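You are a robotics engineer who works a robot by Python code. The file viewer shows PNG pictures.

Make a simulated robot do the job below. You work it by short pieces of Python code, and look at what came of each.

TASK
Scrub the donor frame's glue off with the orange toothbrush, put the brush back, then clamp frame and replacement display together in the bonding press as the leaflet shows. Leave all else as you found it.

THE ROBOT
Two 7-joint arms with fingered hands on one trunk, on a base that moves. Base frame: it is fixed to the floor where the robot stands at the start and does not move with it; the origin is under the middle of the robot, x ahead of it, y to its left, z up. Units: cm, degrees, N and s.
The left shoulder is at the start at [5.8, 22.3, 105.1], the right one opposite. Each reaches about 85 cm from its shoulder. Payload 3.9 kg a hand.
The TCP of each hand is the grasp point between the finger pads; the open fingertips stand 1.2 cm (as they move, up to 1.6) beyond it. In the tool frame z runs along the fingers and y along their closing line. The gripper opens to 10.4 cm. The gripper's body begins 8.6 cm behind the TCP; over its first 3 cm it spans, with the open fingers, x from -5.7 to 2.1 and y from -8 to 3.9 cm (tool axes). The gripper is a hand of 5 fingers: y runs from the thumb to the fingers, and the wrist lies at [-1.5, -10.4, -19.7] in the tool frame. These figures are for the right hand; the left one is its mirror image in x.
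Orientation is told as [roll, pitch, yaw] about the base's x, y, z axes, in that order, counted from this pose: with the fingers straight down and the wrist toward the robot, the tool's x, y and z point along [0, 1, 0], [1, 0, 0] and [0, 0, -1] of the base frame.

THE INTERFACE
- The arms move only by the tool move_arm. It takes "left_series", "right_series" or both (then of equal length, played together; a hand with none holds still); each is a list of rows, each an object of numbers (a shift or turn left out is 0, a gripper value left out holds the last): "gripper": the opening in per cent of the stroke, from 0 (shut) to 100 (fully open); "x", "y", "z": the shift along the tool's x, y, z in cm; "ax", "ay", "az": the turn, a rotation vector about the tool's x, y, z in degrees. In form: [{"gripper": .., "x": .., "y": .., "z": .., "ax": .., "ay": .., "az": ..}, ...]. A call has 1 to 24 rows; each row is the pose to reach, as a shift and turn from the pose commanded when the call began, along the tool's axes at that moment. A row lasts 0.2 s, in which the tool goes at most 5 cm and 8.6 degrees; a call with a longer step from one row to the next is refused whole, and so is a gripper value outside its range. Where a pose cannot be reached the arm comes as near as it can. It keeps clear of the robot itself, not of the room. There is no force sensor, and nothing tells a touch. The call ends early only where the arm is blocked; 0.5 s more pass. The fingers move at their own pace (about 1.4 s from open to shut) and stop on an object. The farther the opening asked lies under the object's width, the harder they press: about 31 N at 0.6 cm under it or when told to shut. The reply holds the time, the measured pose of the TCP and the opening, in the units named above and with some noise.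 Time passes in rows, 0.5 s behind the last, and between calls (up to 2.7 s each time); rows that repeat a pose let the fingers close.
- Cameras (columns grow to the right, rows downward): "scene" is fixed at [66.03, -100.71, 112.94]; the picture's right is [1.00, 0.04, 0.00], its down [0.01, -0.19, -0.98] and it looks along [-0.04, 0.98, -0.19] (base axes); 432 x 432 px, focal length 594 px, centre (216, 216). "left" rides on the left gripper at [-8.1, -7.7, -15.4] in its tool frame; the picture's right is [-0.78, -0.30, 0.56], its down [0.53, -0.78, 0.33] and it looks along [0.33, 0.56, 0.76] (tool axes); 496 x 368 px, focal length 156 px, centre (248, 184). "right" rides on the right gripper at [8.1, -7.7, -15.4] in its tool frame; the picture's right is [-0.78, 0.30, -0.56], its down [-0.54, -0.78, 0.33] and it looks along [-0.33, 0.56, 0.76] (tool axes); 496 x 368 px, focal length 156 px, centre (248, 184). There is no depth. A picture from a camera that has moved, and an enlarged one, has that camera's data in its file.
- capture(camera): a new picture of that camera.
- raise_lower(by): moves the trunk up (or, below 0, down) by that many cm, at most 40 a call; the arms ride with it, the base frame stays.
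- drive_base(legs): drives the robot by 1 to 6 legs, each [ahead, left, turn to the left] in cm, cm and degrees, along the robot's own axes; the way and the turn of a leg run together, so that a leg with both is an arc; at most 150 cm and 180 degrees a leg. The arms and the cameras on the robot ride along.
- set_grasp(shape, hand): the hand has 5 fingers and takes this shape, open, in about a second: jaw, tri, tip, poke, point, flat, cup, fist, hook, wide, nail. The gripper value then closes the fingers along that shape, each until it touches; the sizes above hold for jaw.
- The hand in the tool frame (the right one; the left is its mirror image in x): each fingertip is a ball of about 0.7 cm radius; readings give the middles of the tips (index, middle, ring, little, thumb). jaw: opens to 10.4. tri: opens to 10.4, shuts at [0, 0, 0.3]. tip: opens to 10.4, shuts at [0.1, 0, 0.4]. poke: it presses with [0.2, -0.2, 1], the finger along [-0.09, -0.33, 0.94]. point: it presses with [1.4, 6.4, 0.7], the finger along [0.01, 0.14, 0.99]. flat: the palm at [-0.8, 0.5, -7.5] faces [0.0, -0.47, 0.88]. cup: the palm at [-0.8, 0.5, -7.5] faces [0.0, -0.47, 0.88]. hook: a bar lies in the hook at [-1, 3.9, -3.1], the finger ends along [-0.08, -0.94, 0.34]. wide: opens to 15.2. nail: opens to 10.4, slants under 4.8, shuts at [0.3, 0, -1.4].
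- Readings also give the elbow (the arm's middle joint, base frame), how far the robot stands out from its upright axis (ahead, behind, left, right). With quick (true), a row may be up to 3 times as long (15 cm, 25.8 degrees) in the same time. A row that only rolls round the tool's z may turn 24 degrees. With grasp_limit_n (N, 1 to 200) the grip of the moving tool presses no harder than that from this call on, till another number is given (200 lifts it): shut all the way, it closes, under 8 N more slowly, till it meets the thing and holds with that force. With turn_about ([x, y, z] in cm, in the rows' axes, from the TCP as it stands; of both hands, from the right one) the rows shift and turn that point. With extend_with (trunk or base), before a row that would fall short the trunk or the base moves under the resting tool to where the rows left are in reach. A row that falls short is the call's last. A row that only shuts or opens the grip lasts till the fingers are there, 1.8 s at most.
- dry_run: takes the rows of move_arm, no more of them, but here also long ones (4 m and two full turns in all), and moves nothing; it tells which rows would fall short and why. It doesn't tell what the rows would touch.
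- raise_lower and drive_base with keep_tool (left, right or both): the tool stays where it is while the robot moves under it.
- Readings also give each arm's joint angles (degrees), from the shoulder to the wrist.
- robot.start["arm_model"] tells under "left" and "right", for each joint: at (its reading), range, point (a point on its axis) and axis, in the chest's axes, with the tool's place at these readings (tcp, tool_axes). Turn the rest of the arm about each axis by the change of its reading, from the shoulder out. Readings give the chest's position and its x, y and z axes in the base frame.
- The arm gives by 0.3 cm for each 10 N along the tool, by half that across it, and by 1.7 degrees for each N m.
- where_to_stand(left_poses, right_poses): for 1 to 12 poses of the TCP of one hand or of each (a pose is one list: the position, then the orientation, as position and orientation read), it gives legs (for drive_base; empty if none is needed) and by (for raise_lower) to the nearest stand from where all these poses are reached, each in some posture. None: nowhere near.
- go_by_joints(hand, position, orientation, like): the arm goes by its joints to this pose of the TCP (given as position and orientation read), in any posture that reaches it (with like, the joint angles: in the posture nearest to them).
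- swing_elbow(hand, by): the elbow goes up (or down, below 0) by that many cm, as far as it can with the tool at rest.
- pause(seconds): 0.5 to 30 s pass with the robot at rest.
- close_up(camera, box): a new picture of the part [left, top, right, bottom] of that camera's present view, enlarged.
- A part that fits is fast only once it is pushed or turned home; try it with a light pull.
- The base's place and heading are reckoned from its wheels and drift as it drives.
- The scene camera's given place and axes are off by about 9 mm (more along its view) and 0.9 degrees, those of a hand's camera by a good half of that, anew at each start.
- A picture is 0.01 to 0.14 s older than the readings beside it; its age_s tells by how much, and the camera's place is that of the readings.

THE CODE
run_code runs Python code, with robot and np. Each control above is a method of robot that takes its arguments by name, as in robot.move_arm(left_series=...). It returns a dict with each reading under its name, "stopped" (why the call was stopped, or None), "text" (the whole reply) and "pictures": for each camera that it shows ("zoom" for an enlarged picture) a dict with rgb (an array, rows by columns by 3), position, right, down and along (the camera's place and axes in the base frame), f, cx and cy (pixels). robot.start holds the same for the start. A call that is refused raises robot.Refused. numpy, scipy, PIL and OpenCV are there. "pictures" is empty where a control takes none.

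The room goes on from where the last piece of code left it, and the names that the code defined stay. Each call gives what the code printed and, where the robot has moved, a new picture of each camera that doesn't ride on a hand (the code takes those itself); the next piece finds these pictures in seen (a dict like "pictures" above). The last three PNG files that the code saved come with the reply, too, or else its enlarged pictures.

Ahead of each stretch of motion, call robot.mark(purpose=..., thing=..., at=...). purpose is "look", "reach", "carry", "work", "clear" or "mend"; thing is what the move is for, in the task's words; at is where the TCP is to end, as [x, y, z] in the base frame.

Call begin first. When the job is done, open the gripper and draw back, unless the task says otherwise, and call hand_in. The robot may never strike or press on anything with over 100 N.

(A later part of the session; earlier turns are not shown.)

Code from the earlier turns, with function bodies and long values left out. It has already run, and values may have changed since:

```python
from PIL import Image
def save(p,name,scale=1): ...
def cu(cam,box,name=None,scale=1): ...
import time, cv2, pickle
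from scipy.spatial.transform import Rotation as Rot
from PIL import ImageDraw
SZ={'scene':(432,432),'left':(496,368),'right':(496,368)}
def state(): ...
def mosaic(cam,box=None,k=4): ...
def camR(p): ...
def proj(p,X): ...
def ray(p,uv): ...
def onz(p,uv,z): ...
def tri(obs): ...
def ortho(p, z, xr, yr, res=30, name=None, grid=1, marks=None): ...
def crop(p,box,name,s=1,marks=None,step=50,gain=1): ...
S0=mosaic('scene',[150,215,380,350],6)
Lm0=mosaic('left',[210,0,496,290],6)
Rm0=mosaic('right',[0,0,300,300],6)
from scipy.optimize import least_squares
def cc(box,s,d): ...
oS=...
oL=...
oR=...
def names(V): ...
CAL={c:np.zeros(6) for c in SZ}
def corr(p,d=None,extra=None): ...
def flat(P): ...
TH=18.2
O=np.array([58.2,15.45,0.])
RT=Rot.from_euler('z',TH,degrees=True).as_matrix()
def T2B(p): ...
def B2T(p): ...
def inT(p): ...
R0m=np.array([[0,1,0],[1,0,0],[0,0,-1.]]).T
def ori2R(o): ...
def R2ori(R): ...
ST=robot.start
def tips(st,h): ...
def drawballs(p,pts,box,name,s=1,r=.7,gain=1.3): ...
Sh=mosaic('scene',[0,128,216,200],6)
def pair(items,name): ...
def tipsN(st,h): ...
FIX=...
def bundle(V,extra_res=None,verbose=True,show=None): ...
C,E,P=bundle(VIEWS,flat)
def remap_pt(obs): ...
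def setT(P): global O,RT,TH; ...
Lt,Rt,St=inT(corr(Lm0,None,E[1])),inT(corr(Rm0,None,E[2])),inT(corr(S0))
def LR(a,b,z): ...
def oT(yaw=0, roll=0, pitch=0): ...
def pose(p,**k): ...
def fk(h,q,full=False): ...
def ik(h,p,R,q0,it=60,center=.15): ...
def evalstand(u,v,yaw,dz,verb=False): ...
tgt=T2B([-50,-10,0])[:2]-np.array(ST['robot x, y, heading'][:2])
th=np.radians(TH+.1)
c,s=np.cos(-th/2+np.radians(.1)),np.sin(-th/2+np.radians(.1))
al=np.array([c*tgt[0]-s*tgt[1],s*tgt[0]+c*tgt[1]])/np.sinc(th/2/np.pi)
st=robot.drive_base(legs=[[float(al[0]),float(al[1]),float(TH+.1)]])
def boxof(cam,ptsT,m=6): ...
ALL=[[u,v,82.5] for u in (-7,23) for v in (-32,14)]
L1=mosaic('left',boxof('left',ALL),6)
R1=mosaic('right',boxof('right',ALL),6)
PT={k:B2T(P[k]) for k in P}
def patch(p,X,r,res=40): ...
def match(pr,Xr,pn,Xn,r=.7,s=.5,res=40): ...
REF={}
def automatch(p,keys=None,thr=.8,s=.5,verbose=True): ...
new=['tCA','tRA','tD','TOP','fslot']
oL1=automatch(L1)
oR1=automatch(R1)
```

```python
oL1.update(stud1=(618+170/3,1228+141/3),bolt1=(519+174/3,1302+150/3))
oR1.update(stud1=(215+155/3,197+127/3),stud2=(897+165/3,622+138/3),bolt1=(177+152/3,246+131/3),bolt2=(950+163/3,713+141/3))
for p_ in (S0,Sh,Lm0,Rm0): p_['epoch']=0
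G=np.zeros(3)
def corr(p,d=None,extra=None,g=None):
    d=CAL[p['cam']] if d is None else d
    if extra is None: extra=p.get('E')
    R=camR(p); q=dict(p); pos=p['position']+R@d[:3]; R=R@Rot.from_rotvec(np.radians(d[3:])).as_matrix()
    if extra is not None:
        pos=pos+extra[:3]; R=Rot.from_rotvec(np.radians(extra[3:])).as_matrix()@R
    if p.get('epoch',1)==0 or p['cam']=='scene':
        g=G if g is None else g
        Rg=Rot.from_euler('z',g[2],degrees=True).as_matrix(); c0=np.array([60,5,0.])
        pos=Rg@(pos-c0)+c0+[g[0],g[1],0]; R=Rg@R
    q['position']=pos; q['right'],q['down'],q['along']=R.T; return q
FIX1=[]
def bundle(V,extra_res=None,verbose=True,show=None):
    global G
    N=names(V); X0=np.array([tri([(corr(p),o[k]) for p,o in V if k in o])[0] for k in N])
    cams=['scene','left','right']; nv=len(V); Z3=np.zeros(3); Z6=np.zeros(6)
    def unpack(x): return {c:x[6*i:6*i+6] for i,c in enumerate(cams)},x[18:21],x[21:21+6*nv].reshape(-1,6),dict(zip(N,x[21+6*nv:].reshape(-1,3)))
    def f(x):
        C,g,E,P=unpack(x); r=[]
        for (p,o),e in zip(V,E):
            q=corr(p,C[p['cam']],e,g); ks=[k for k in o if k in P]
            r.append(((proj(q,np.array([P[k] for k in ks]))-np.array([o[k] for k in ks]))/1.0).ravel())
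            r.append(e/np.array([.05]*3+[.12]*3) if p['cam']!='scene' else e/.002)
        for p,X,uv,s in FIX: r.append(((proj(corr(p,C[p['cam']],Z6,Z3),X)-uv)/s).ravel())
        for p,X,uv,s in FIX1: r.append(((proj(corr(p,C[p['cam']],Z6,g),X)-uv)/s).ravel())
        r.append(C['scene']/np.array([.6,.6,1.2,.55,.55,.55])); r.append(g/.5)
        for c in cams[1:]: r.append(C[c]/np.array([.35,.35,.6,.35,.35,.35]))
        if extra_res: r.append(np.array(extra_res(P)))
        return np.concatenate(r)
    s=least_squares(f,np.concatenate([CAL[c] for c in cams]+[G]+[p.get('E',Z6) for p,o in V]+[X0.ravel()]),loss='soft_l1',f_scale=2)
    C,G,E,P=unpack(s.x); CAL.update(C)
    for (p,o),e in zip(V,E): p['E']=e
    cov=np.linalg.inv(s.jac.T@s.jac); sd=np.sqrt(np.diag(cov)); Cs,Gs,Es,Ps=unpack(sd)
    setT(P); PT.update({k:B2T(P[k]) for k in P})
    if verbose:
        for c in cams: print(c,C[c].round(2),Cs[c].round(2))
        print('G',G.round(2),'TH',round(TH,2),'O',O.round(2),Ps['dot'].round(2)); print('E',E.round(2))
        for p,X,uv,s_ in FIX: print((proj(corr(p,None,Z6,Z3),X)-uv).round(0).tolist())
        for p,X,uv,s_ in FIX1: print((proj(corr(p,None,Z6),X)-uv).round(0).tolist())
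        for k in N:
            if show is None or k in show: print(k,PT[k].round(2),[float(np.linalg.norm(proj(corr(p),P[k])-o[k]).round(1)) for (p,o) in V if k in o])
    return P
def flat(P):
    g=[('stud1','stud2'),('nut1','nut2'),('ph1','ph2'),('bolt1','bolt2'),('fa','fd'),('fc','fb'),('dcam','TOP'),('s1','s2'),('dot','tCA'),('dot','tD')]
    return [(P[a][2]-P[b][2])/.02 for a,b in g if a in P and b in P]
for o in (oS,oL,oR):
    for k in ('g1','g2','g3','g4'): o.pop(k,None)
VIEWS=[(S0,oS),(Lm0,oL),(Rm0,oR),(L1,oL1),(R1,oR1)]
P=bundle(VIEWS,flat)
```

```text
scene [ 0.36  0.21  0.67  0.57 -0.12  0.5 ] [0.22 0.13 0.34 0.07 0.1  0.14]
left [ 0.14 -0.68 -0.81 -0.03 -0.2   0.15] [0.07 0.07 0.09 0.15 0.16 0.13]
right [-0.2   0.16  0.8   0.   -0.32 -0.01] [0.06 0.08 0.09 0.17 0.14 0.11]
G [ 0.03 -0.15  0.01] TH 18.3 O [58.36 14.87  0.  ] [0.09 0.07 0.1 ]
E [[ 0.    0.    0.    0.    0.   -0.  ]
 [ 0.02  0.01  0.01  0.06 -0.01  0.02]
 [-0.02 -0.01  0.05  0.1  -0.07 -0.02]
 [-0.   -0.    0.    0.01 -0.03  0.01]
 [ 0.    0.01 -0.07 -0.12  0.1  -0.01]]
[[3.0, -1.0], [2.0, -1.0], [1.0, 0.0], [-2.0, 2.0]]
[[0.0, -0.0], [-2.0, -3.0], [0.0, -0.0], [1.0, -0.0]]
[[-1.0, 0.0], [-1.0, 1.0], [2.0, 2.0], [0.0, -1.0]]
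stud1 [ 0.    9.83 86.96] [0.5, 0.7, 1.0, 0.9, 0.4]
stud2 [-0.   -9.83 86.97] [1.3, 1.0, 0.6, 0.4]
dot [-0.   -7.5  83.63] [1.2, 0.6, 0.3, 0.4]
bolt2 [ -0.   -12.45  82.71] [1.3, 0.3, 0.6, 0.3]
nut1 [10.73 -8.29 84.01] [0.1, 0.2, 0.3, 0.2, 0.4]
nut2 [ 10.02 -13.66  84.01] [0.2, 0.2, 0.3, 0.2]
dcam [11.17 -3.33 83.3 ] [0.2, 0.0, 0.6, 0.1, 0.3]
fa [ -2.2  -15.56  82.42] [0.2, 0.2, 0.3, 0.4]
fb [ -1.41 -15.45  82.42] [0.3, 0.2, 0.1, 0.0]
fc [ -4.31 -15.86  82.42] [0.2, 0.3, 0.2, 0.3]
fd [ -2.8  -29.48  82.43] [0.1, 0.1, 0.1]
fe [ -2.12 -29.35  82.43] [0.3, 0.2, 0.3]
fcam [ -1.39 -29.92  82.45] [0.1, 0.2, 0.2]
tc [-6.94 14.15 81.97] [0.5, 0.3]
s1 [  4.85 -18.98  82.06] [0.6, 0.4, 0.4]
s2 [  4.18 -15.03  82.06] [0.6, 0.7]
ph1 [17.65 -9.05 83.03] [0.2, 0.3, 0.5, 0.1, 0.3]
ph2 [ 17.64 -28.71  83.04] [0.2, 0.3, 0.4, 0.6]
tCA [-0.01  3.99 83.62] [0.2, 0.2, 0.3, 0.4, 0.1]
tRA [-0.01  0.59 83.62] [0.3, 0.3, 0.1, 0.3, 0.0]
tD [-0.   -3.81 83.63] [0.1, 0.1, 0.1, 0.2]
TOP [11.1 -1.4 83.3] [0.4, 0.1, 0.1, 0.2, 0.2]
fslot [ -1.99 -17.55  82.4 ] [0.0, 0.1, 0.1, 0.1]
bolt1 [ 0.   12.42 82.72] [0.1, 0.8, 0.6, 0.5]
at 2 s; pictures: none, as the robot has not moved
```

```python
def V_(p): return inT(corr(p))
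Lt,Rt,St=V_(Lm0),V_(Rm0),V_(S0)
_=ortho(V_(R1),82.45,[-6.5,3.5],[-32,-13],55,'a.png',1)
_=ortho(V_(R1),83.93,[7,13],[-31,-16],60,'/tmp/w/1.bmp',1);_=ortho(Lt,83.93,[7,13],[-31,-16],60,'/tmp/w/2.bmp',1)
a=Image.open('/tmp/w/1.bmp');b=Image.open('/tmp/w/2.bmp');o=Image.new('RGB',(a.width,a.height*2));o.paste(a,(0,0));o.paste(b,(0,a.height));o.save('b.png')
def vplane(p,v,ur,zr,res,name,axis='v',gain=1.3,grid=.5):
    # vertical plane picture; axis v: plane v=const, right=+u ; axis u: plane u=const, right=-v
    a=ur[0]+(np.arange(int((ur[1]-ur[0])*res))+.5)/res; zs=zr[1]-(np.arange(int((zr[1]-zr[0])*res))+.5)/res
    if axis=='u': a=a[::-1]
    A,Z=np.meshgrid(a,zs); Cn=np.full_like(A,v)
    uv=proj(p,np.stack([A,Cn,Z] if axis=='v' else [Cn,A,Z],-1))-.5
    im=cv2.remap(p['rgb'],uv[...,0].astype(np.float32),uv[...,1].astype(np.float32),cv2.INTER_CUBIC)
    I=Image.fromarray(np.clip(255*(im/255.)**(1/gain),0,255).astype(np.uint8)); d=ImageDraw.Draw(I,'RGBA')
    for z in np.arange(np.ceil(zr[0]/grid)*grid,zr[1],grid):
        y=(zr[1]-z)*res; d.line([0,y,I.width,y],fill=(255,255,0,70)); d.text((2,y-10),'%g'%z,fill=(255,255,0,255))
    for u in np.arange(np.ceil(ur[0]),ur[1],1):
        x=(u-ur[0])*res if axis=='v' else (ur[1]-u)*res; d.line([x,0,x,I.height],fill=(255,255,0,70)); d.text((x+2,2),'%g'%u,fill=(255,255,0,255))
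    I.save(name)
def stack(items,name):
    ims=[Image.open(i) for i in items]; o=Image.new('RGB',(max(i.width for i in ims),sum(i.height for i in ims))); y=0
    for i in ims: o.paste(i,(0,y)); y+=i.height
    o.save(name)
vplane(St,-30.6,[-6,4],[81.5,83.5],100,'/tmp/w/1.bmp'); vplane(St,-29.25,[6,14],[81.5,84.7],100,'/tmp/w/2.bmp'); vplane(St,-8.72,[-5,5],[82.8,84.6],100,'/tmp/w/3.bmp'); vplane(St,-3.78,[7,17],[82.3,84.1],100,'/tmp/w/4.bmp')
stack(['/tmp/w/%d.bmp'%i for i in (1,2,3,4)],'c.png')
```

```text
at 2 s; pictures: a.png, b.png, c.png
```

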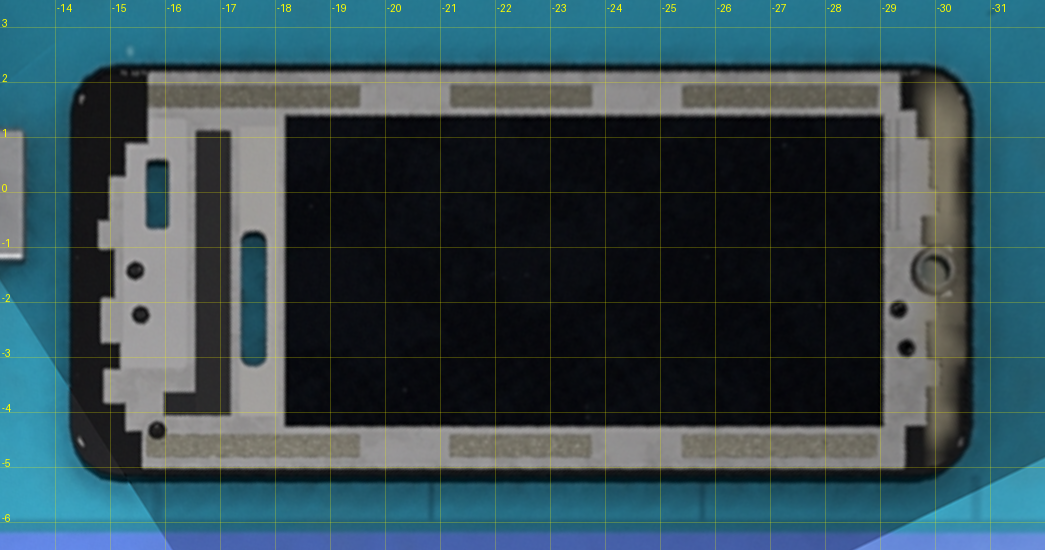

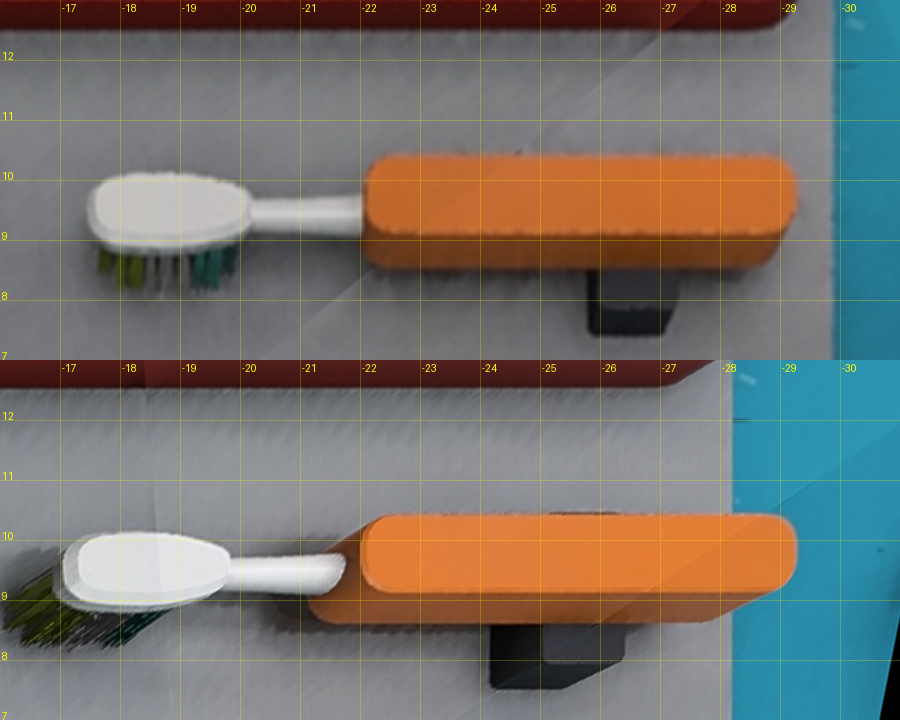

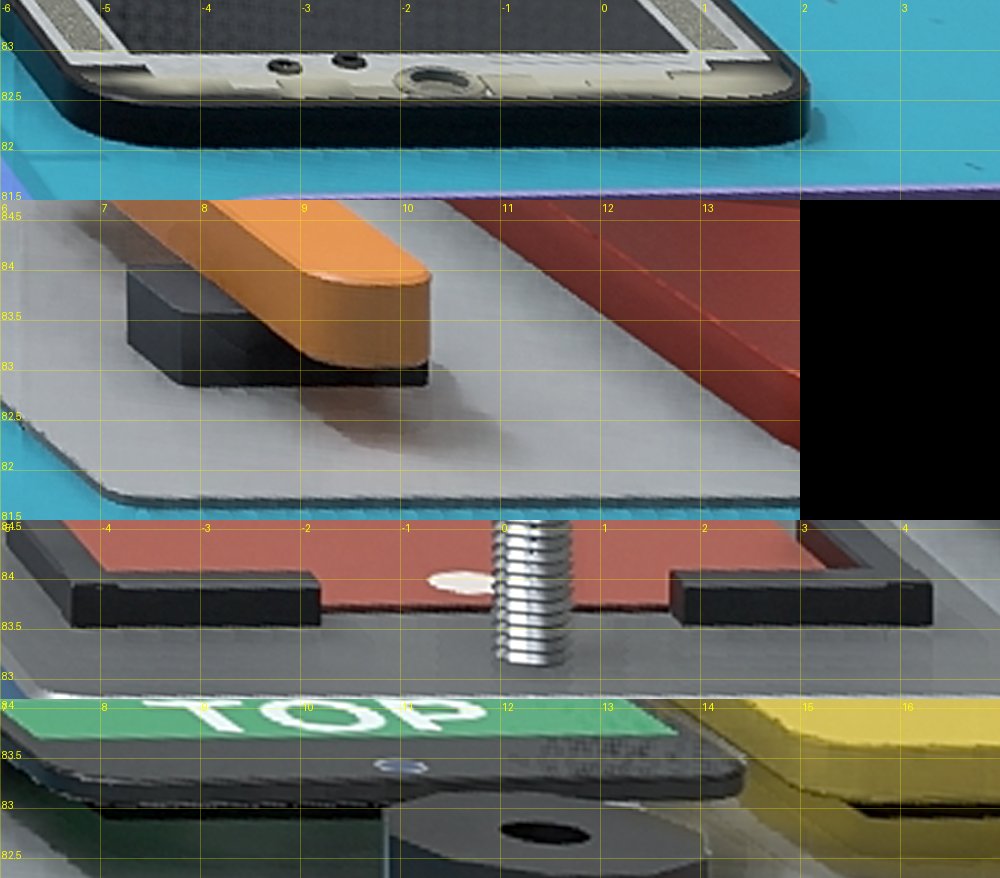

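```python
from scipy.interpolate import PchipInterpolator, CubicSpline
from scipy.spatial.transform import RotationSpline
def RTt(yaw=0,roll=0,pitch=0): return Rot.from_euler('xy',[roll,pitch],degrees=True).as_matrix()@Rot.from_euler('z',yaw,degrees=True).as_matrix()@R0m
def eul(R):  # inverse of RTt: yaw, roll, pitch
    M=R@R0m.T; a=Rot.from_matrix(M).as_euler('YXZ',degrees=True); return np.array([a[2],a[1],a[0]])
def rd(st,h): return B2T(st[h+'_position']),RT.T@ori2R(st[h+'_orientation'])
CMD={h:[np.array(st[h+'_position']),Rot.from_euler('z',18.7,degrees=True).as_matrix()@R0m,100.] for h in ('left','right')}
def cmd(h): return B2T(CMD[h][0]),eul(RT.T@CMD[h][1]),CMD[h][2]
def W(p=None,yaw=None,roll=None,pitch=None,g=None): return dict(p=p,yaw=yaw,roll=roll,pitch=pitch,g=g)
def G_(w): return float(np.clip(w/10.4*100,0,100))
def path(h,wps,vmax=3.5,wmax=7.5,n=None,start=None,ease=True,gmax=14):
    p,e,g=cmd(h) if start is None else start; K=[np.r_[p,e,g]]
    for w in wps:
        k=K[-1].copy()
        if w['p'] is not None: k[:3]=w['p']
        for i,nm in ((3,'yaw'),(4,'roll'),(5,'pitch'),(6,'g')):
            if w[nm] is not None: k[i]=w[nm]
        K.append(k)
    K=np.array(K); d=np.diff(K,axis=0)
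    dt=np.maximum.reduce([np.linalg.norm(d[:,:3],axis=1)/vmax,np.linalg.norm(d[:,3:6],axis=1)/wmax,np.abs(d[:,6])/gmax,np.full(len(d),.05)])
    dt=dt**.8; t=np.r_[0,np.cumsum(dt)]; f=PchipInterpolator(t,K)
    tt=np.linspace(0,t[-1],600); D=f(tt); dd=np.diff(D,axis=0)
    s=np.r_[0,np.cumsum(np.maximum.reduce([np.linalg.norm(dd[:,:3],axis=1)/vmax,np.linalg.norm(dd[:,3:6],axis=1)/wmax,np.abs(dd[:,6])/gmax,np.full(len(dd),1e-6)]))]
    S=s[-1]; ra=1.5 if ease else 0
    N=max(n or 0,int(np.ceil(S+ra)),1)
    x=np.arange(N)+.5; wgt=np.minimum(1,np.minimum(x/(ra+1e-9),(N-x)/(ra+1e-9))) if ease else np.ones(N)
    u=np.cumsum(wgt)/wgt.sum()*S
    return [f(np.interp(a,s,tt)) for a in u]
def last(rows): k=rows[-1]; return k[:3],k[3:6],k[6]
def torows(h,K):
    p0,R0,_=CMD[h]; out=[]
    for k in K:
        d=R0.T@(T2B(k[:3])-p0); a=Rot.from_matrix(R0.T@RT@RTt(*k[3:6])).as_rotvec(degrees=True)
        out.append(dict(x=float(d[0]),y=float(d[1]),z=float(d[2]),ax=float(a[0]),ay=float(a[1]),az=float(a[2]),gripper=float(np.clip(k[6],0,100))))
    return out
def show(st,hs=('left','right')):
    for h in hs:
        p,R=rd(st,h); c=cmd(h)
        print(h,'T',p.round(2),'ypr',eul(R).round(1),'| err',(p-c[0]).round(2),(eul(R)-c[1]).round(1),'w',st[h+'_width'],'q',np.round(st[h+'_joint angles']).astype(int).tolist())
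    if st['stopped']: print('STOPPED',st['stopped'])
def blend(h,st,a=.5):
    CMD[h][0]=CMD[h][0]+a*(np.array(st[h+'_position'])-CMD[h][0])
    CMD[h][1]=Rot.from_rotvec(a*Rot.from_matrix(ori2R(st[h+'_orientation'])@CMD[h][1].T).as_rotvec()).as_matrix()@CMD[h][1]
def run(left=None,right=None,free=(),verbose=True,**kw):
    global st
    KS={h:list(K) for h,K in (('left',left),('right',right)) if K is not None}
    n=max(len(K) for K in KS.values())
    for h in KS: KS[h]=KS[h]+[KS[h][-1]]*(n-len(KS[h]))
    nch=int(np.ceil(n/24)); edges=np.linspace(0,n,nch+1).round().astype(int)
    for i0,i1 in zip(edges[:-1],edges[1:]):
        st=robot.move_arm(**{h+'_series':torows(h,K[i0:i1]) for h,K in KS.items()},**kw)
        for h,K in KS.items():
            k=K[i1-1]; CMD[h]=[T2B(k[:3]),RT@RTt(*k[3:6]),float(k[6])]
        if st['stopped']:
            print(st['text']); break
    if verbose: print('rows',n,'t',st['time_s']); show(st,KS.keys())
    for h in free: blend(h,st)
    return st
def dry(left=None,right=None):
    kw={}
    for h,K in (('left',left),('right',right)):
        if K is not None:
            idx=np.unique(np.linspace(0,len(K)-1,min(24,len(K))).round().astype(int)); kw[h+'_series']=torows(h,[K[i] for i in idx])
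    if len(kw)==2:
        n=max(len(v) for v in kw.values()); kw={k:v+[v[-1]]*(n-len(v)) for k,v in kw.items()}
    print(robot.dry_run(**kw)['text'])
def mark(purpose,thing,p): robot.mark(purpose=purpose,thing=thing,at=[float(x) for x in T2B(p)])
print(cmd('left'),cmd('right'))
K=path('right',[W([8.5,-23.6,90],0,0,0,G_(3.4)),W([9.78,-23.6,84]),W([9.78,-23.6,88]),W([3,-30,87],90),W([3,-30,84.2]),W([6,-30,84.2]),W([0,-30,84.2])])
dry(right=K)
mark('reach','orange toothbrush',[9.78,-23.6,87.5])
st=robot.set_grasp(shape='tri',hand='right'); blend('right',st); blend('left',st); print(st['right_fingertips'])
st=robot.set_grasp(shape='tri',hand='left'); blend('right',st); blend('left',st); print(st['left_fingertips']); show(st)
```

```text
(array([ 3.66327194, 21.10319162, 95.9       ]), array([0.39570157, 0.        , 0.        ]), 100.0) (array([ -8.9605573 , -24.66805957, 105.23      ]), array([0.39570157, 0.        , 0.        ]), 100.0)
every row is in reach
right fingertips at the last pose, as now bent (base frame): [[65.3, -8.3, 83.9], [66.9, -7.7, 83.8], [68.5, -7.2, 84.2], [70.0, -6.9, 86.1], [69.5, -19.2, 84.0]]
[[0.89, 5.81, 0.28], [-0.88, 5.9, 0.36], [-2.45, -0.88, -5.01], [-3.64, -0.84, -5.58], [-0.02, -5.98, 0.2]]
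[[-0.91, 5.82, 0.36], [0.89, 5.92, 0.41], [2.57, -0.56, -5.19], [3.72, -0.94, -5.57], [-0.07, -5.9, 0.17]]
left T [ 3.69 21.1  95.87] ypr [ 0.5 -0.   0.2] | err [ 0.01  0.   -0.  ] [ 0. -0.  0.] w 10.2 q [68, 46, -23, 108, 52, -106, 30]
right T [ -8.92 -24.68 105.21] ypr [ 0.5 -0.   0.1] | err [ 0.01 -0.   -0.01] [ 0. -0.  0.] w 10.2 q [122, 47, -71, 126, 87, -103, 77]
at 4 s; pictures: scene
```

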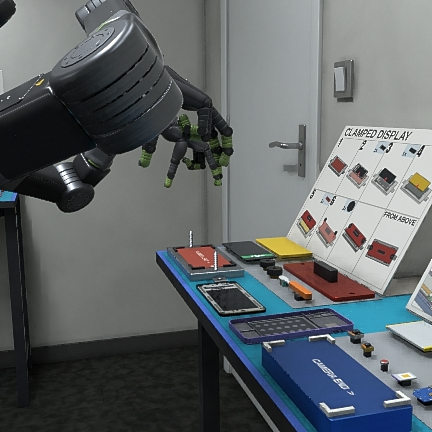

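```python
mark('reach','orange toothbrush',[9.78,-23.7,86.3])
KR=path('right',[W([7.5,-23.9,92],0,0,0,G_(4)),W([9.78,-23.7,86.3],g=G_(3.0))])
KL=path('left',[W([-1.4,3,92],0,0,0,G_(8.8))],n=len(KR))
run(left=KL,right=KR,free=('left','right')); print(st['left_fingertips'],st['right_fingertips'])
def tipsT(st,h): return B2T(tips(st,h))
R2=mosaic('right',boxof('right',[[u,v,83] for u in (-5,19) for v in (-31,-8)]),6)
oR2=automatch(R2)
q=V_(R2); tt=tipsT(st,'right')[[0,1,4]]; uv=proj(q,tt); c=uv.mean(0)
drawballs(q,tt,[c[0]-350,c[1]-300,c[0]+350,c[1]+300],'a.png',1.4)
S2=mosaic('scene',[250,235,322,307],6); drawballs(V_(S2),tt,[0,0,432,432],'b.png',2)
```

```text
rows 10 t 7.3
left T [-1.52  3.03 92.21] ypr [0.2 0.1 0.1] | err [-0.12  0.03  0.21] [0.2 0.1 0.1] w 8.84 q [86, 38, -59, 122, 54, -105, 69]
right T [  9.67 -23.93  86.19] ypr [-0.1 -0.1  0.1] | err [-0.11 -0.23 -0.11] [-0.1 -0.1  0.1] w 3.05 q [98, 39, -86, 100, 56, -76, 65]
[[-0.9, 5.07, 0.39], [0.86, 5.14, 0.33], [2.45, -0.67, -5.56], [3.54, -0.75, -6.19], [0.05, -5.2, 0.32]] [[0.83, 2.16, 0.38], [-0.88, 2.16, 0.46], [-2.54, -0.63, -5.54], [-3.7, -0.82, -6.18], [0.02, -2.37, 0.32]]
nut1 [ 0.1  -0.05] 1.00; nut2 [ 0.08 -0.03] 0.99; ph1 [ 0.12 -0.05] 0.83; dcam [ 0.11 -0.06] 0.97; fa [0.11 0.01] 0.98; fb [0.11 0.02] 0.99; fc [0.12 0.02] 0.95; fd [0.06 0.04] 0.97; fe [0.05 0.05] 0.97; TOP [ 0.12 -0.06] 0.99; fslot [0.08 0.03] 0.96
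at 7 s; pictures: scene, a.png, b.png
```

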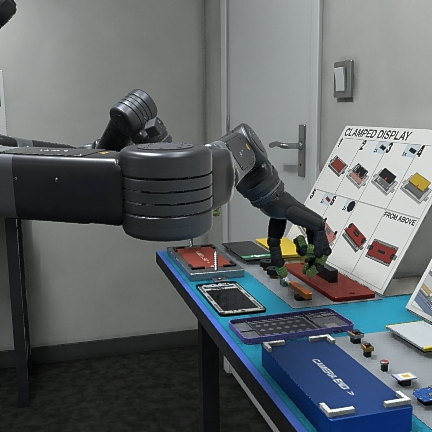

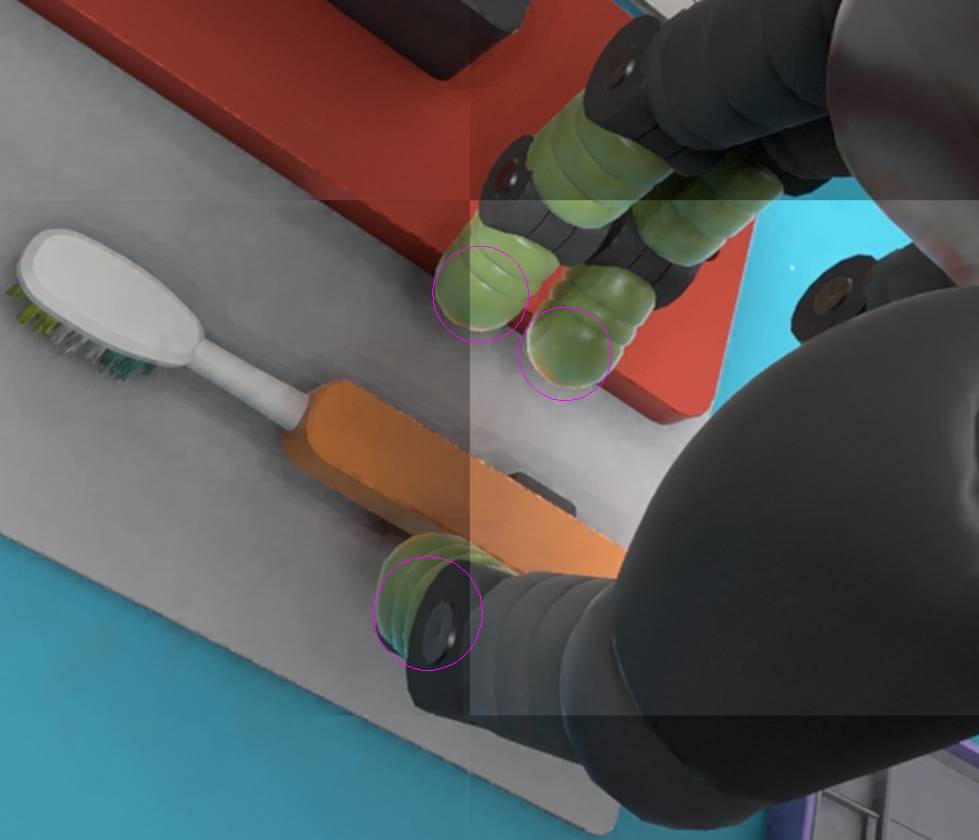

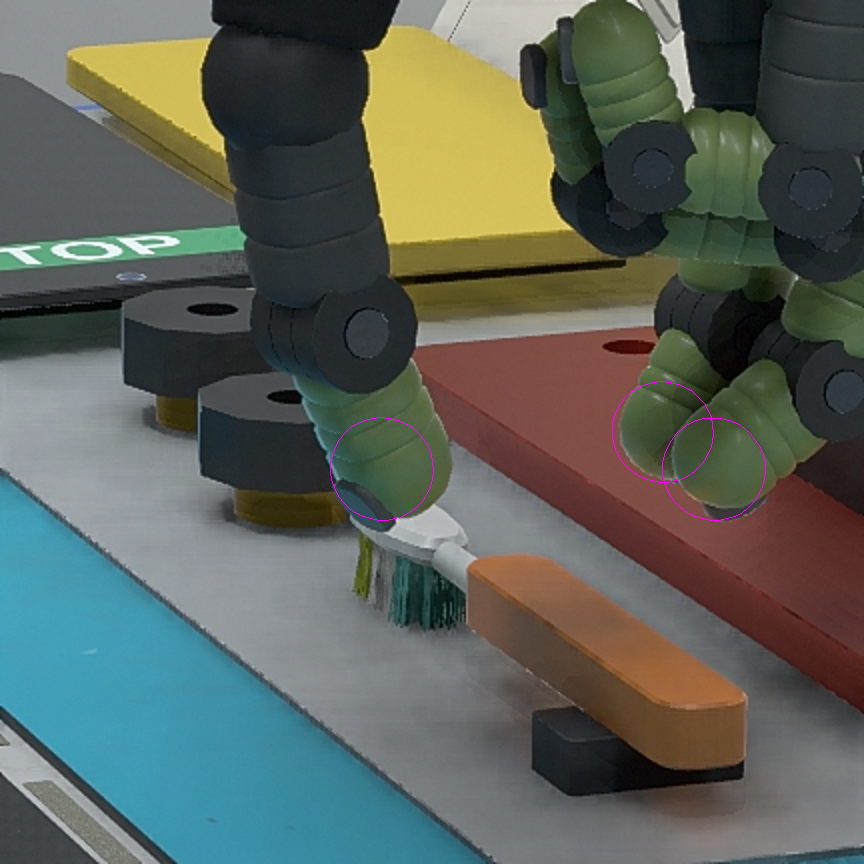

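```python
mark('reach','orange toothbrush',[9.78,-23.6,83.85])
KR=path('right',[W([9.76,-23.6,83.83],0,0,0)],vmax=1.2)
KR.append(np.r_[KR[-1][:6],0])
run(right=KR); print(st['right_fingertips']); show(st,['left'])
def look_tips(h,name='a.png',half=(350,300),s=1.4):
    tt=tipsT(st,h)[[0,1,4]]
    M=mosaic(h,boxof(h,np.vstack([tt+[a,b,0] for a in (-3,3) for b in (-7,7)])),6); q=V_(M); c=proj(q,tt).mean(0)
    drawballs(q,tt,[c[0]-half[0],c[1]-half[1],c[0]+half[0],c[1]+half[1]],name,s); return M
def scene_at(X,name='b.png',half=36,balls=None,s=2):
    p=dict(ST['pictures']['scene']); p['cam']='scene'; c=proj(V_(p),np.array(X,float))
    M=cu('scene',[c[0]-half,c[1]-half,c[0]+half,c[1]+half]); M=dict(M); M['cam']='scene'
    if name: drawballs(V_(M),balls if balls is not None else [],[0,0,432,432],name,s)
    return M
R3=look_tips('right'); S3=scene_at([9.8,-23,84],balls=tipsT(st,'right')[[0,1,4]])
```

```text
rows 5 t 10.0
right T [  9.55 -23.6   83.94] ypr [-0.1 -0.1  0.1] | err [-0.21  0.    0.11] [-0.1 -0.1  0.1] w 0.81 q [96, 39, -87, 100, 54, -75, 66]
[[0.94, 0.78, 0.38], [-0.9, 0.97, 0.33], [-2.52, -0.66, -5.68], [-3.61, -0.83, -6.36], [-0.02, -1.36, 0.3]]
left T [-1.51  3.04 92.2 ] ypr [0.2 0.1 0.1] | err [-0.05  0.03  0.1 ] [0.1 0.  0.1] w 8.84 q [86, 38, -59, 122, 54, -105, 69]
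at 10 s; pictures: scene, a.png, b.png
```

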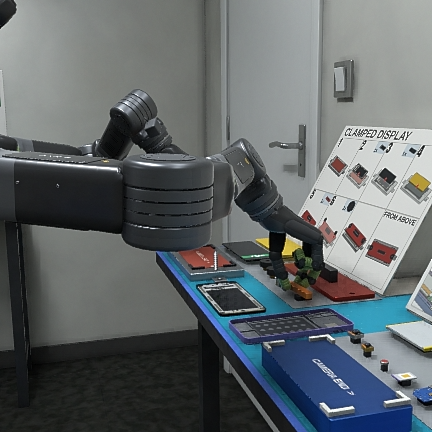

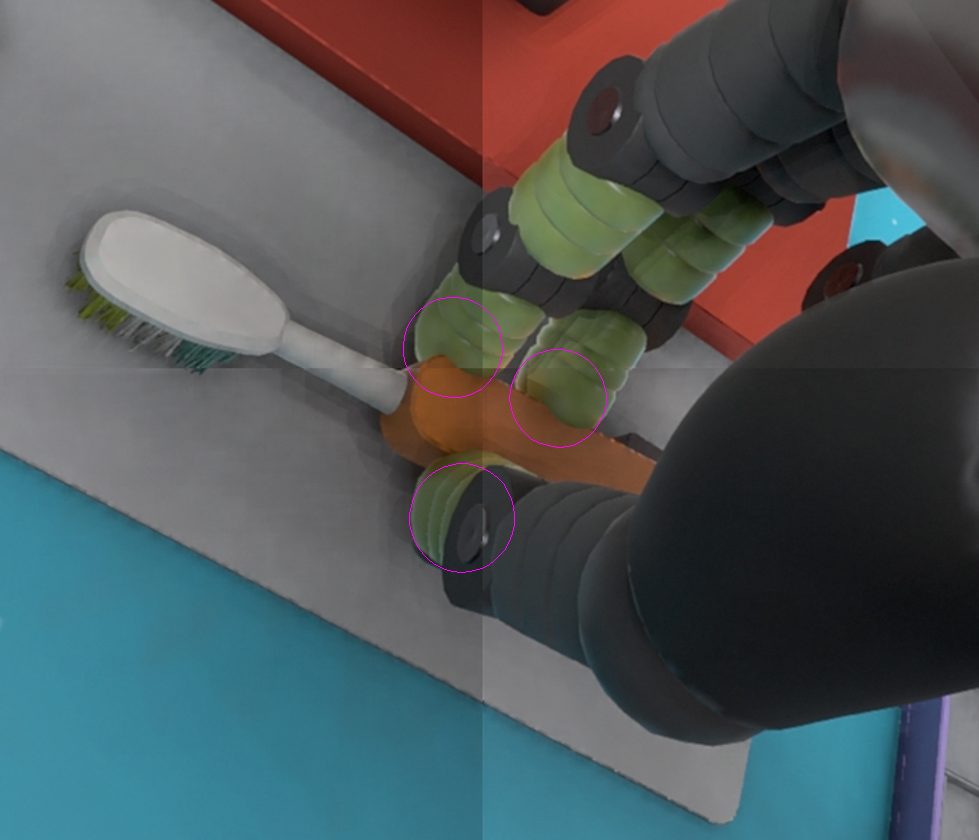

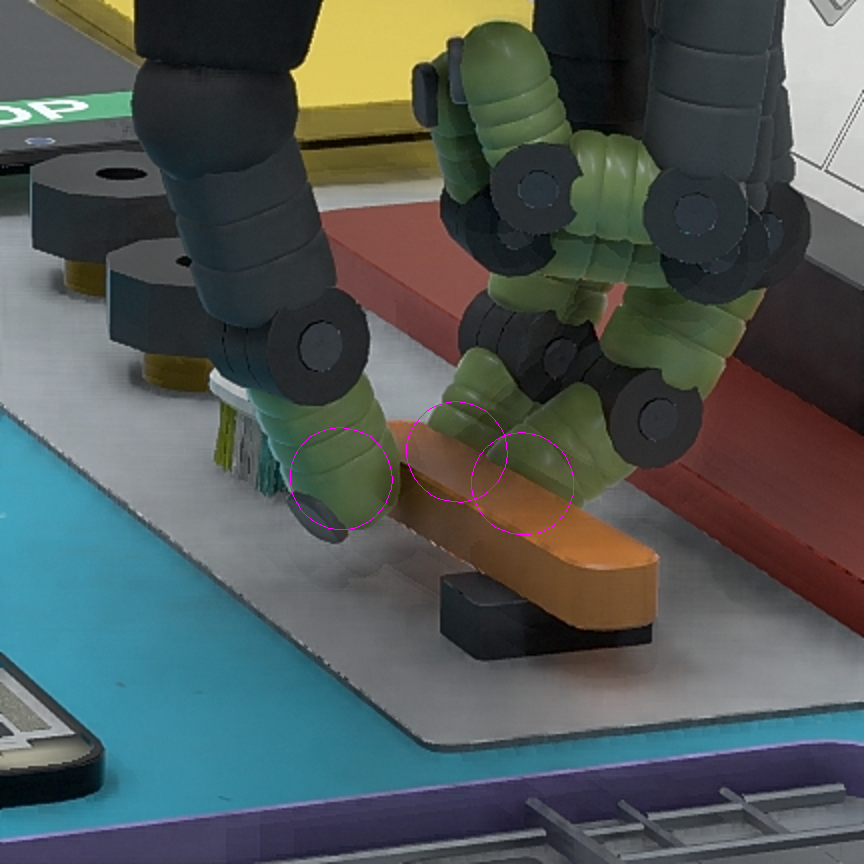

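```python
oR3=automatch(R3)
_=ortho(V_(R3),83.58,[7,13],[-28,-16],80,'a.png',1)
_=ortho(V_(S3),83.93,[7,13],[-31,-19],80,'b.png',1)
print(tipsT(st,'right').round(2))
```

```text
[[ 10.33 -22.66  83.56]
 [ 10.52 -24.5   83.61]
 [  8.9  -26.11  89.63]
 [  8.73 -27.2   90.31]
 [  8.19 -23.62  83.64]]
at 10 s; pictures: a.png, b.png
```

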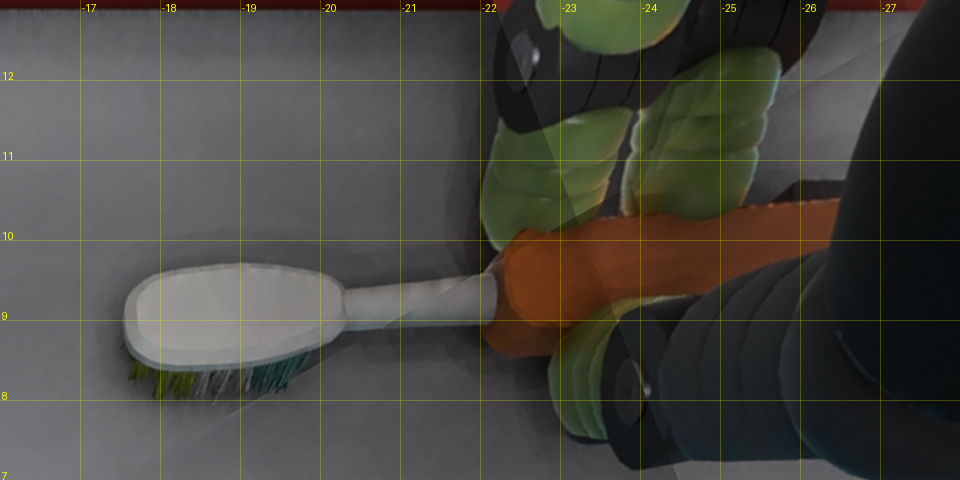

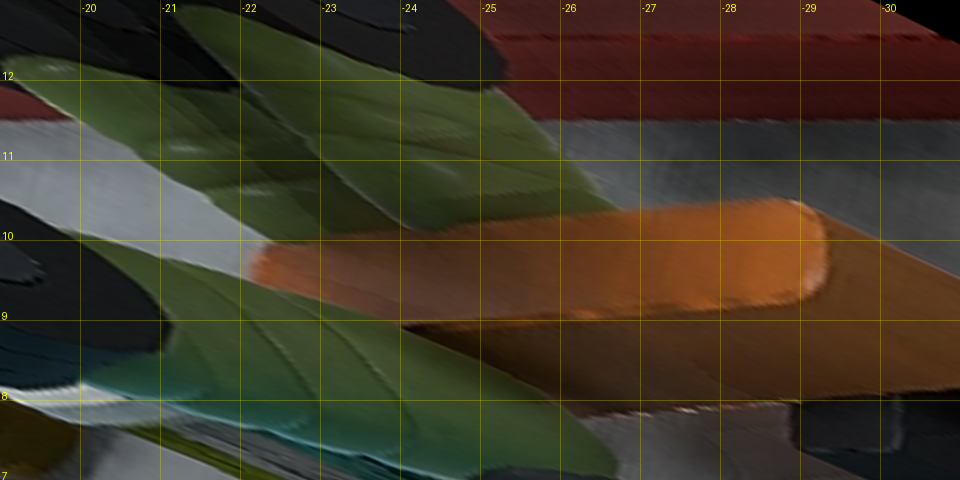

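```python
BR_PICK=(rd(st,'right')[0].copy(),cmd('right')[0].copy())
SPH=np.array([[8.1,-7.7,-15.4,3],[4,-8,-16,3],[-1.5,-2,-10,4.2],[-1.5,-10.4,-19.7,5],[-1.5,-6,-15,4.5],[0,4.5,-3.5,1.8],[0,3,-7,2.2],[0,-4,-4,1.8],[0,0,0,1.5]])
def sph(h,k):
    S=SPH[:,:3]*([-1,1,1] if h=='left' else [1,1,1]); return k[:3]+S@RTt(*k[3:6]).T
def gap(KL,KR):
    n=max(len(KL),len(KR)); out=[]
    for i in range(n):
        a=sph('left',KL[min(i,len(KL)-1)]); b=sph('right',KR[min(i,len(KR)-1)])
        out.append((np.linalg.norm(a[:,None]-b[None],axis=2)-SPH[:,3][:,None]-SPH[:,3][None]).min())
    return np.round(out,1)
def hold(h,n): p,e,g=cmd(h); return [np.r_[p,e,g]]*n
c=cmd('right')[0]
KR=path('right',[W(c+[0,0,1.8]),W([8.5,-28.5,86.8],35),W([6.2,-30.0,85.6],85.3)])
KL=path('left',[W([-1.41,-8,90],0,0,0),W([-1.41,-18.5,86.8]),W([-1.41,-20,84.6],g=G_(8.5))],n=len(KR)-4,vmax=3); KL=hold('left',4)+KL
print(len(KR),len(KL),gap(KL,KR)); dry(left=KL,right=KR)
print(gap([np.r_[-1.41,-20,83.1,0,0,0,0]],[np.r_[u,-30,84.2,85,0,0,0] for u in (6,4,2,0)]))
```

```text
14 14 [10.9 10.9 12.  13.3 14.  12.9 11.6 10.4  9.1  7.9  6.7  5.6  3.5  3. ]
every row is in reach
left fingertips at the last pose, as now bent (base frame): [[68.4, -3.9, 84.3], [67.8, -2.2, 84.3], [61.8, -2.5, 90.2], [61.3, -1.5, 90.9], [58.3, -6.3, 84.4]]
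right fingertips at the last pose, as now bent (base frame): [[72.5, -11.0, 85.2], [74.1, -10.4, 85.3], [76.2, -11.7, 91.3], [77.3, -11.5, 92.0], [73.9, -12.8, 85.3]]
[2.9 2.2 2.1 2.1]
at 10 s; pictures: scene
```

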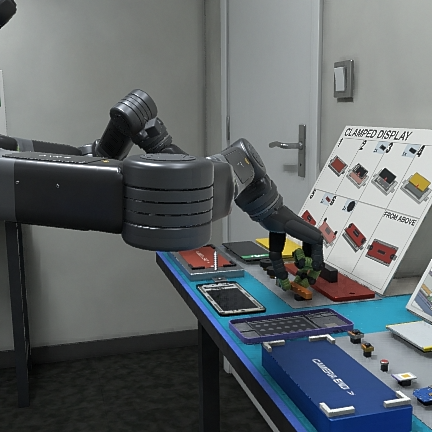

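```python
mark('carry','orange toothbrush',[6.2,-30,85.6])
run(left=KL,right=KR); print(st['left_fingertips'],st['right_fingertips'])
L4=mosaic('left',boxof('left',[[u,v,83] for u in (-7,10) for v in (-33,-14)]),6)
oL4=automatch(L4)
R4=mosaic('right',boxof('right',[[u,v,83] for u in (-7,10) for v in (-33,-24)]),6)
oR4=automatch(R4)
print(L4['rgb'].shape,R4['rgb'].shape)
drawballs(V_(L4),tipsT(st,'left')[[0,1,4]],[0,0,*L4['rgb'].shape[1::-1]],'a.png',.6)
drawballs(V_(R4),tipsT(st,'right')[[0,1,4]],[0,0,*R4['rgb'].shape[1::-1]],'c.png',.6)
S4=scene_at([0,-27,84],half=54,balls=np.vstack([tipsT(st,'right')[[0,1,4]],tipsT(st,'left')[[0,1,4]]]))
```

```text
rows 14 t 14.2
left T [ -1.58 -19.99  84.55] ypr [0.2 0.1 0.1] | err [-0.17  0.01 -0.05] [0.2 0.1 0.1] w 8.62 q [94, 2, -86, 97, 48, -97, 91]
right T [  6.23 -29.89  85.61] ypr [85.5  0.1  0.1] | err [0.03 0.11 0.01] [0.2 0.1 0.1] w 0.49 q [91, 46, -75, 79, 113, -75, -56]
[[-0.91, 4.87, 0.38], [0.95, 5.08, 0.35], [2.45, -0.67, -5.56], [3.54, -0.83, -6.16], [0.0, -5.01, 0.31]] [[0.91, 0.86, 0.33], [-1.23, 0.82, 0.29], [-2.53, -0.4, -6.57], [-3.81, -0.46, -7.07], [0.19, -1.34, 0.2]]
fd [-0.12  0.15] 0.97; fe [-0.13  0.15] 0.97; fcam [-0.11  0.16] 0.87; fslot [-0.13  0.11] 0.96
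nut1 [0.01 0.12] 0.99; nut2 [-0.02  0.13] 0.99; fd [-0.07  0.17] 0.98; fe [-0.08  0.16] 0.97
(1104, 1488, 3) (1104, 1488, 3)
at 14 s; pictures: scene, a.png, c.png, b.png
```

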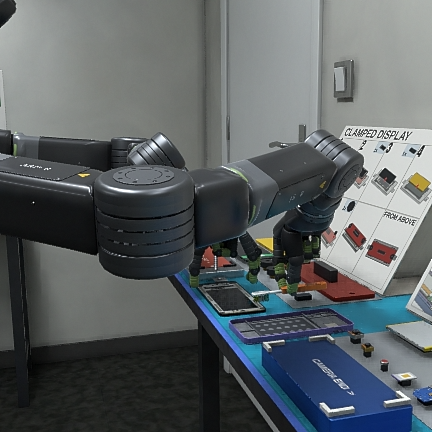

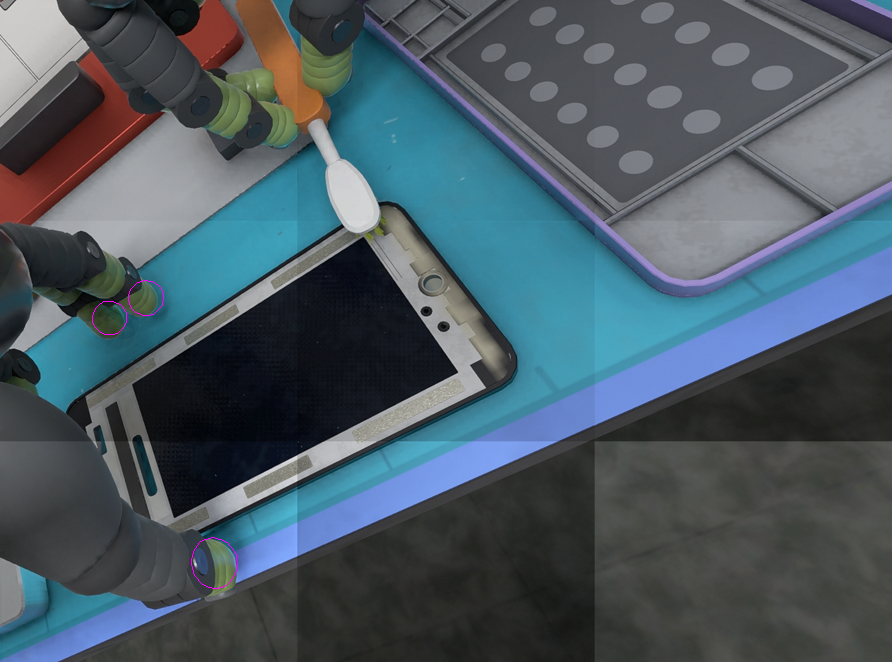

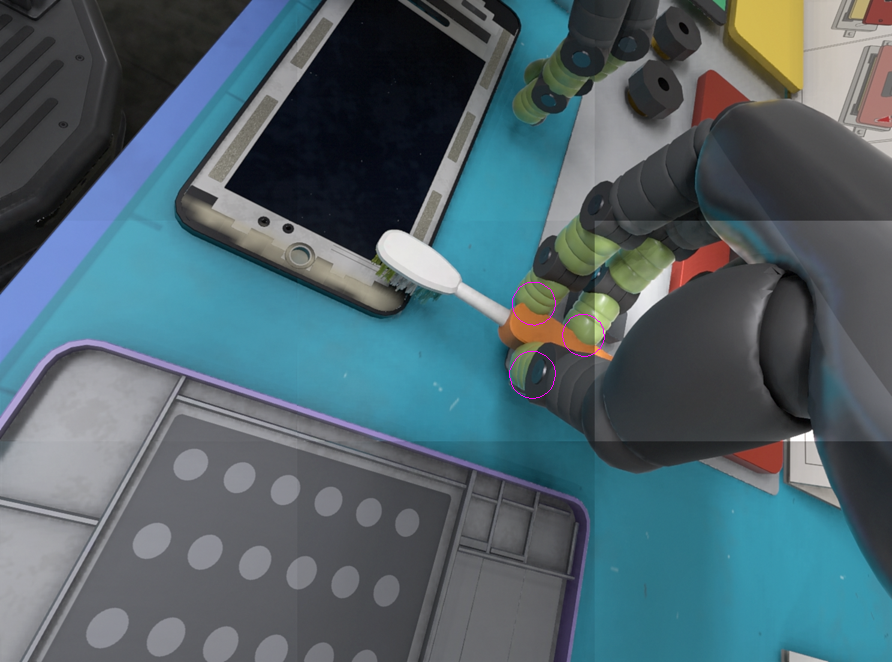

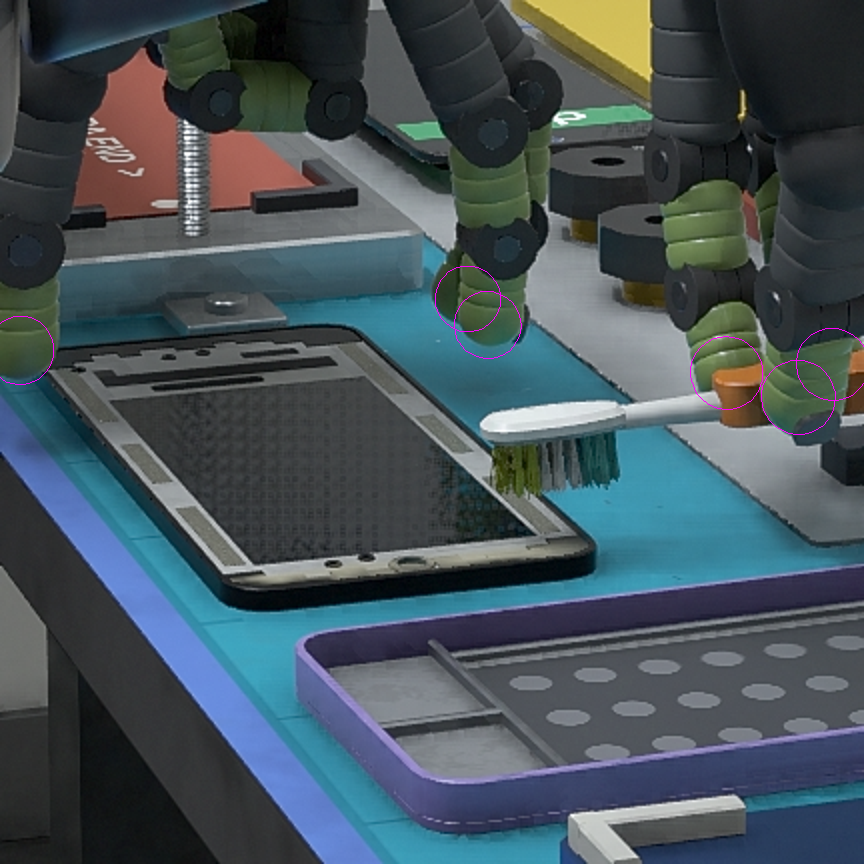

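```python
VIEWS+= [(R2,oR2),(L4,oL4),(R4,oR4)]
P=bundle(VIEWS,flat,show=['dot','fcam','fd','nut1'])
Lt,Rt,St=V_(Lm0),V_(Rm0),V_(S0)
_=ortho(V_(L4),85.25,[-2,10],[-33,-27],60,'/tmp/w/1.bmp',1);_=ortho(V_(R4),85.25,[-2,10],[-33,-27],60,'/tmp/w/2.bmp',1); pair(['/tmp/w/1.bmp','/tmp/w/2.bmp'],'a.png')
S4b=scene_at([3,-30,84.5],name=None,half=30); vplane(V_(S4b),-30.0,[-1,7.5],[82,86.5],110,'b.png')
```

```text
scene [ 0.25  0.19  0.76  0.56 -0.08  0.55] [0.18 0.12 0.21 0.06 0.09 0.11]
left [ 0.14 -0.7  -0.84 -0.02 -0.21  0.22] [0.06 0.06 0.07 0.13 0.14 0.11]
right [-0.21  0.16  0.76 -0.02 -0.36 -0.02] [0.05 0.05 0.06 0.11 0.11 0.1 ]
G [ 0.02 -0.11 -0.06] TH 18.2 O [58.33 14.91  0.  ] [0.05 0.05 0.06]
E [[-0.    0.    0.    0.    0.    0.  ]
 [ 0.01  0.01  0.    0.05  0.01  0.04]
 [-0.   -0.01  0.03  0.08 -0.09 -0.06]
 [-0.    0.02  0.    0.06 -0.03 -0.02]
 [ 0.    0.03 -0.12 -0.07  0.09 -0.1 ]
 [-0.06 -0.01  0.02  0.02  0.13  0.07]
 [ 0.03 -0.02  0.02 -0.02 -0.06 -0.03]
 [ 0.02 -0.02 -0.01 -0.02 -0.05  0.03]]
[[3.0, 0.0], [2.0, -0.0], [1.0, 1.0], [-1.0, 2.0]]
[[1.0, -1.0], [-1.0, -3.0], [1.0, -1.0], [3.0, -3.0]]
[[-1.0, 1.0], [-1.0, 1.0], [2.0, 2.0], [2.0, -1.0]]
dot [-0.01 -7.49 83.65] [1.2, 0.6, 0.3, 0.4]
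nut1 [10.73 -8.29 84.01] [0.4, 0.2, 0.5, 0.1, 0.2, 0.2, 0.3]
fd [ -2.8  -29.44  82.45] [0.1, 0.2, 0.1, 0.4, 0.1, 0.3]
fcam [ -1.38 -29.88  82.47] [0.3, 0.6, 0.2, 0.3]
at 14 s; pictures: a.png, b.png
```

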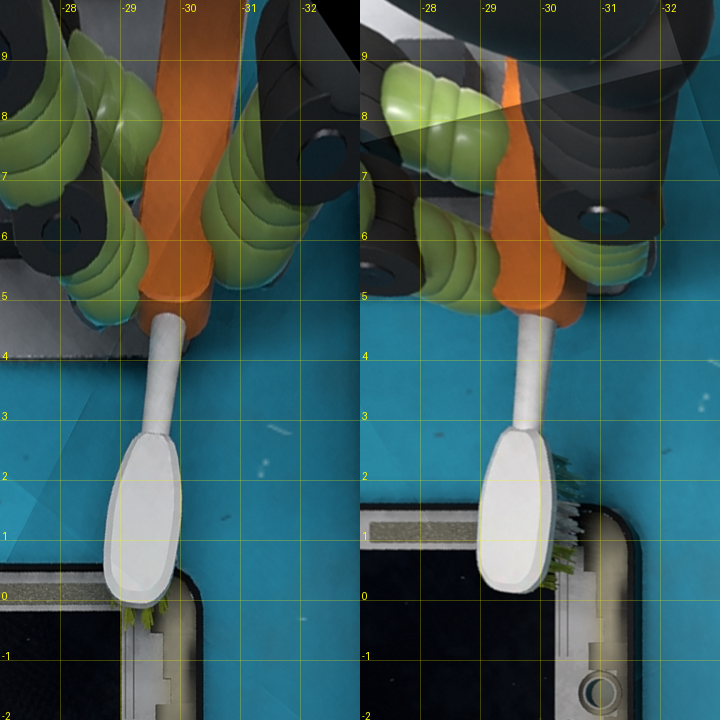

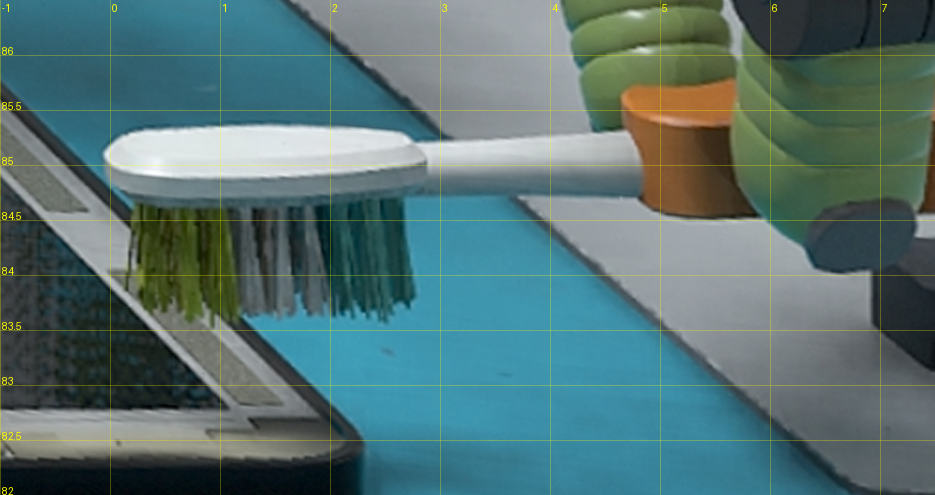

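```python
blend('left',st,.8); blend('right',st,.8)
mark('reach','donor frame',[-1.41,-20,83.13])
KL=path('left',[W([-1.41,-20,83.12],0,0,0)],vmax=.8)
KL.append(np.r_[KL[-1][:6],G_(6.3)])
run(left=KL,grasp_limit_n=18); print(st['left_fingertips']); print(tipsT(st,'left').round(2)); show(st,['right'])
L5=mosaic('left',boxof('left',[[u,v,83] for u in (-7,5) for v in (-33,-14)]),6); oL5=automatch(L5)
drawballs(V_(L5),tipsT(st,'left')[[0,1,4]],[0,0,*L5['rgb'].shape[1::-1]],'a.png',.7)
S5=scene_at([-1.5,-23,83],half=45,balls=tipsT(st,'left')[[0,1,4]])
```

```text
rows 5 t 16.7
left T [ -1.17 -19.86  83.36] ypr [-0.3 -0.1 -0.5] | err [0.24 0.14 0.24] [-0.3 -0.1 -0.5] w 6.09 q [93, 2, -87, 97, 46, -95, 91]
[[-0.91, 3.54, 0.4], [0.88, 3.81, 0.41], [2.56, -0.67, -5.84], [3.6, -0.74, -6.55], [0.02, -3.77, 0.32]]
[[  2.37 -20.79  82.99]
 [  2.65 -19.    82.98]
 [ -1.88 -17.28  89.19]
 [ -1.95 -16.24  89.9 ]
 [ -4.94 -19.82  83.01]]
right T [  6.29 -29.93  85.62] ypr [85.6  0.1  0.1] | err [-0.01  0.02  0.01] [0. 0. 0.] w 0.38 q [91, 46, -75, 79, 113, -75, -56]
fd [0.03 0.18] 0.97; fe [0.03 0.18] 0.96; fcam [0.04 0.18] 0.88; fslot [0.06 0.22] 0.84
at 17 s; pictures: scene, a.png, b.png
```

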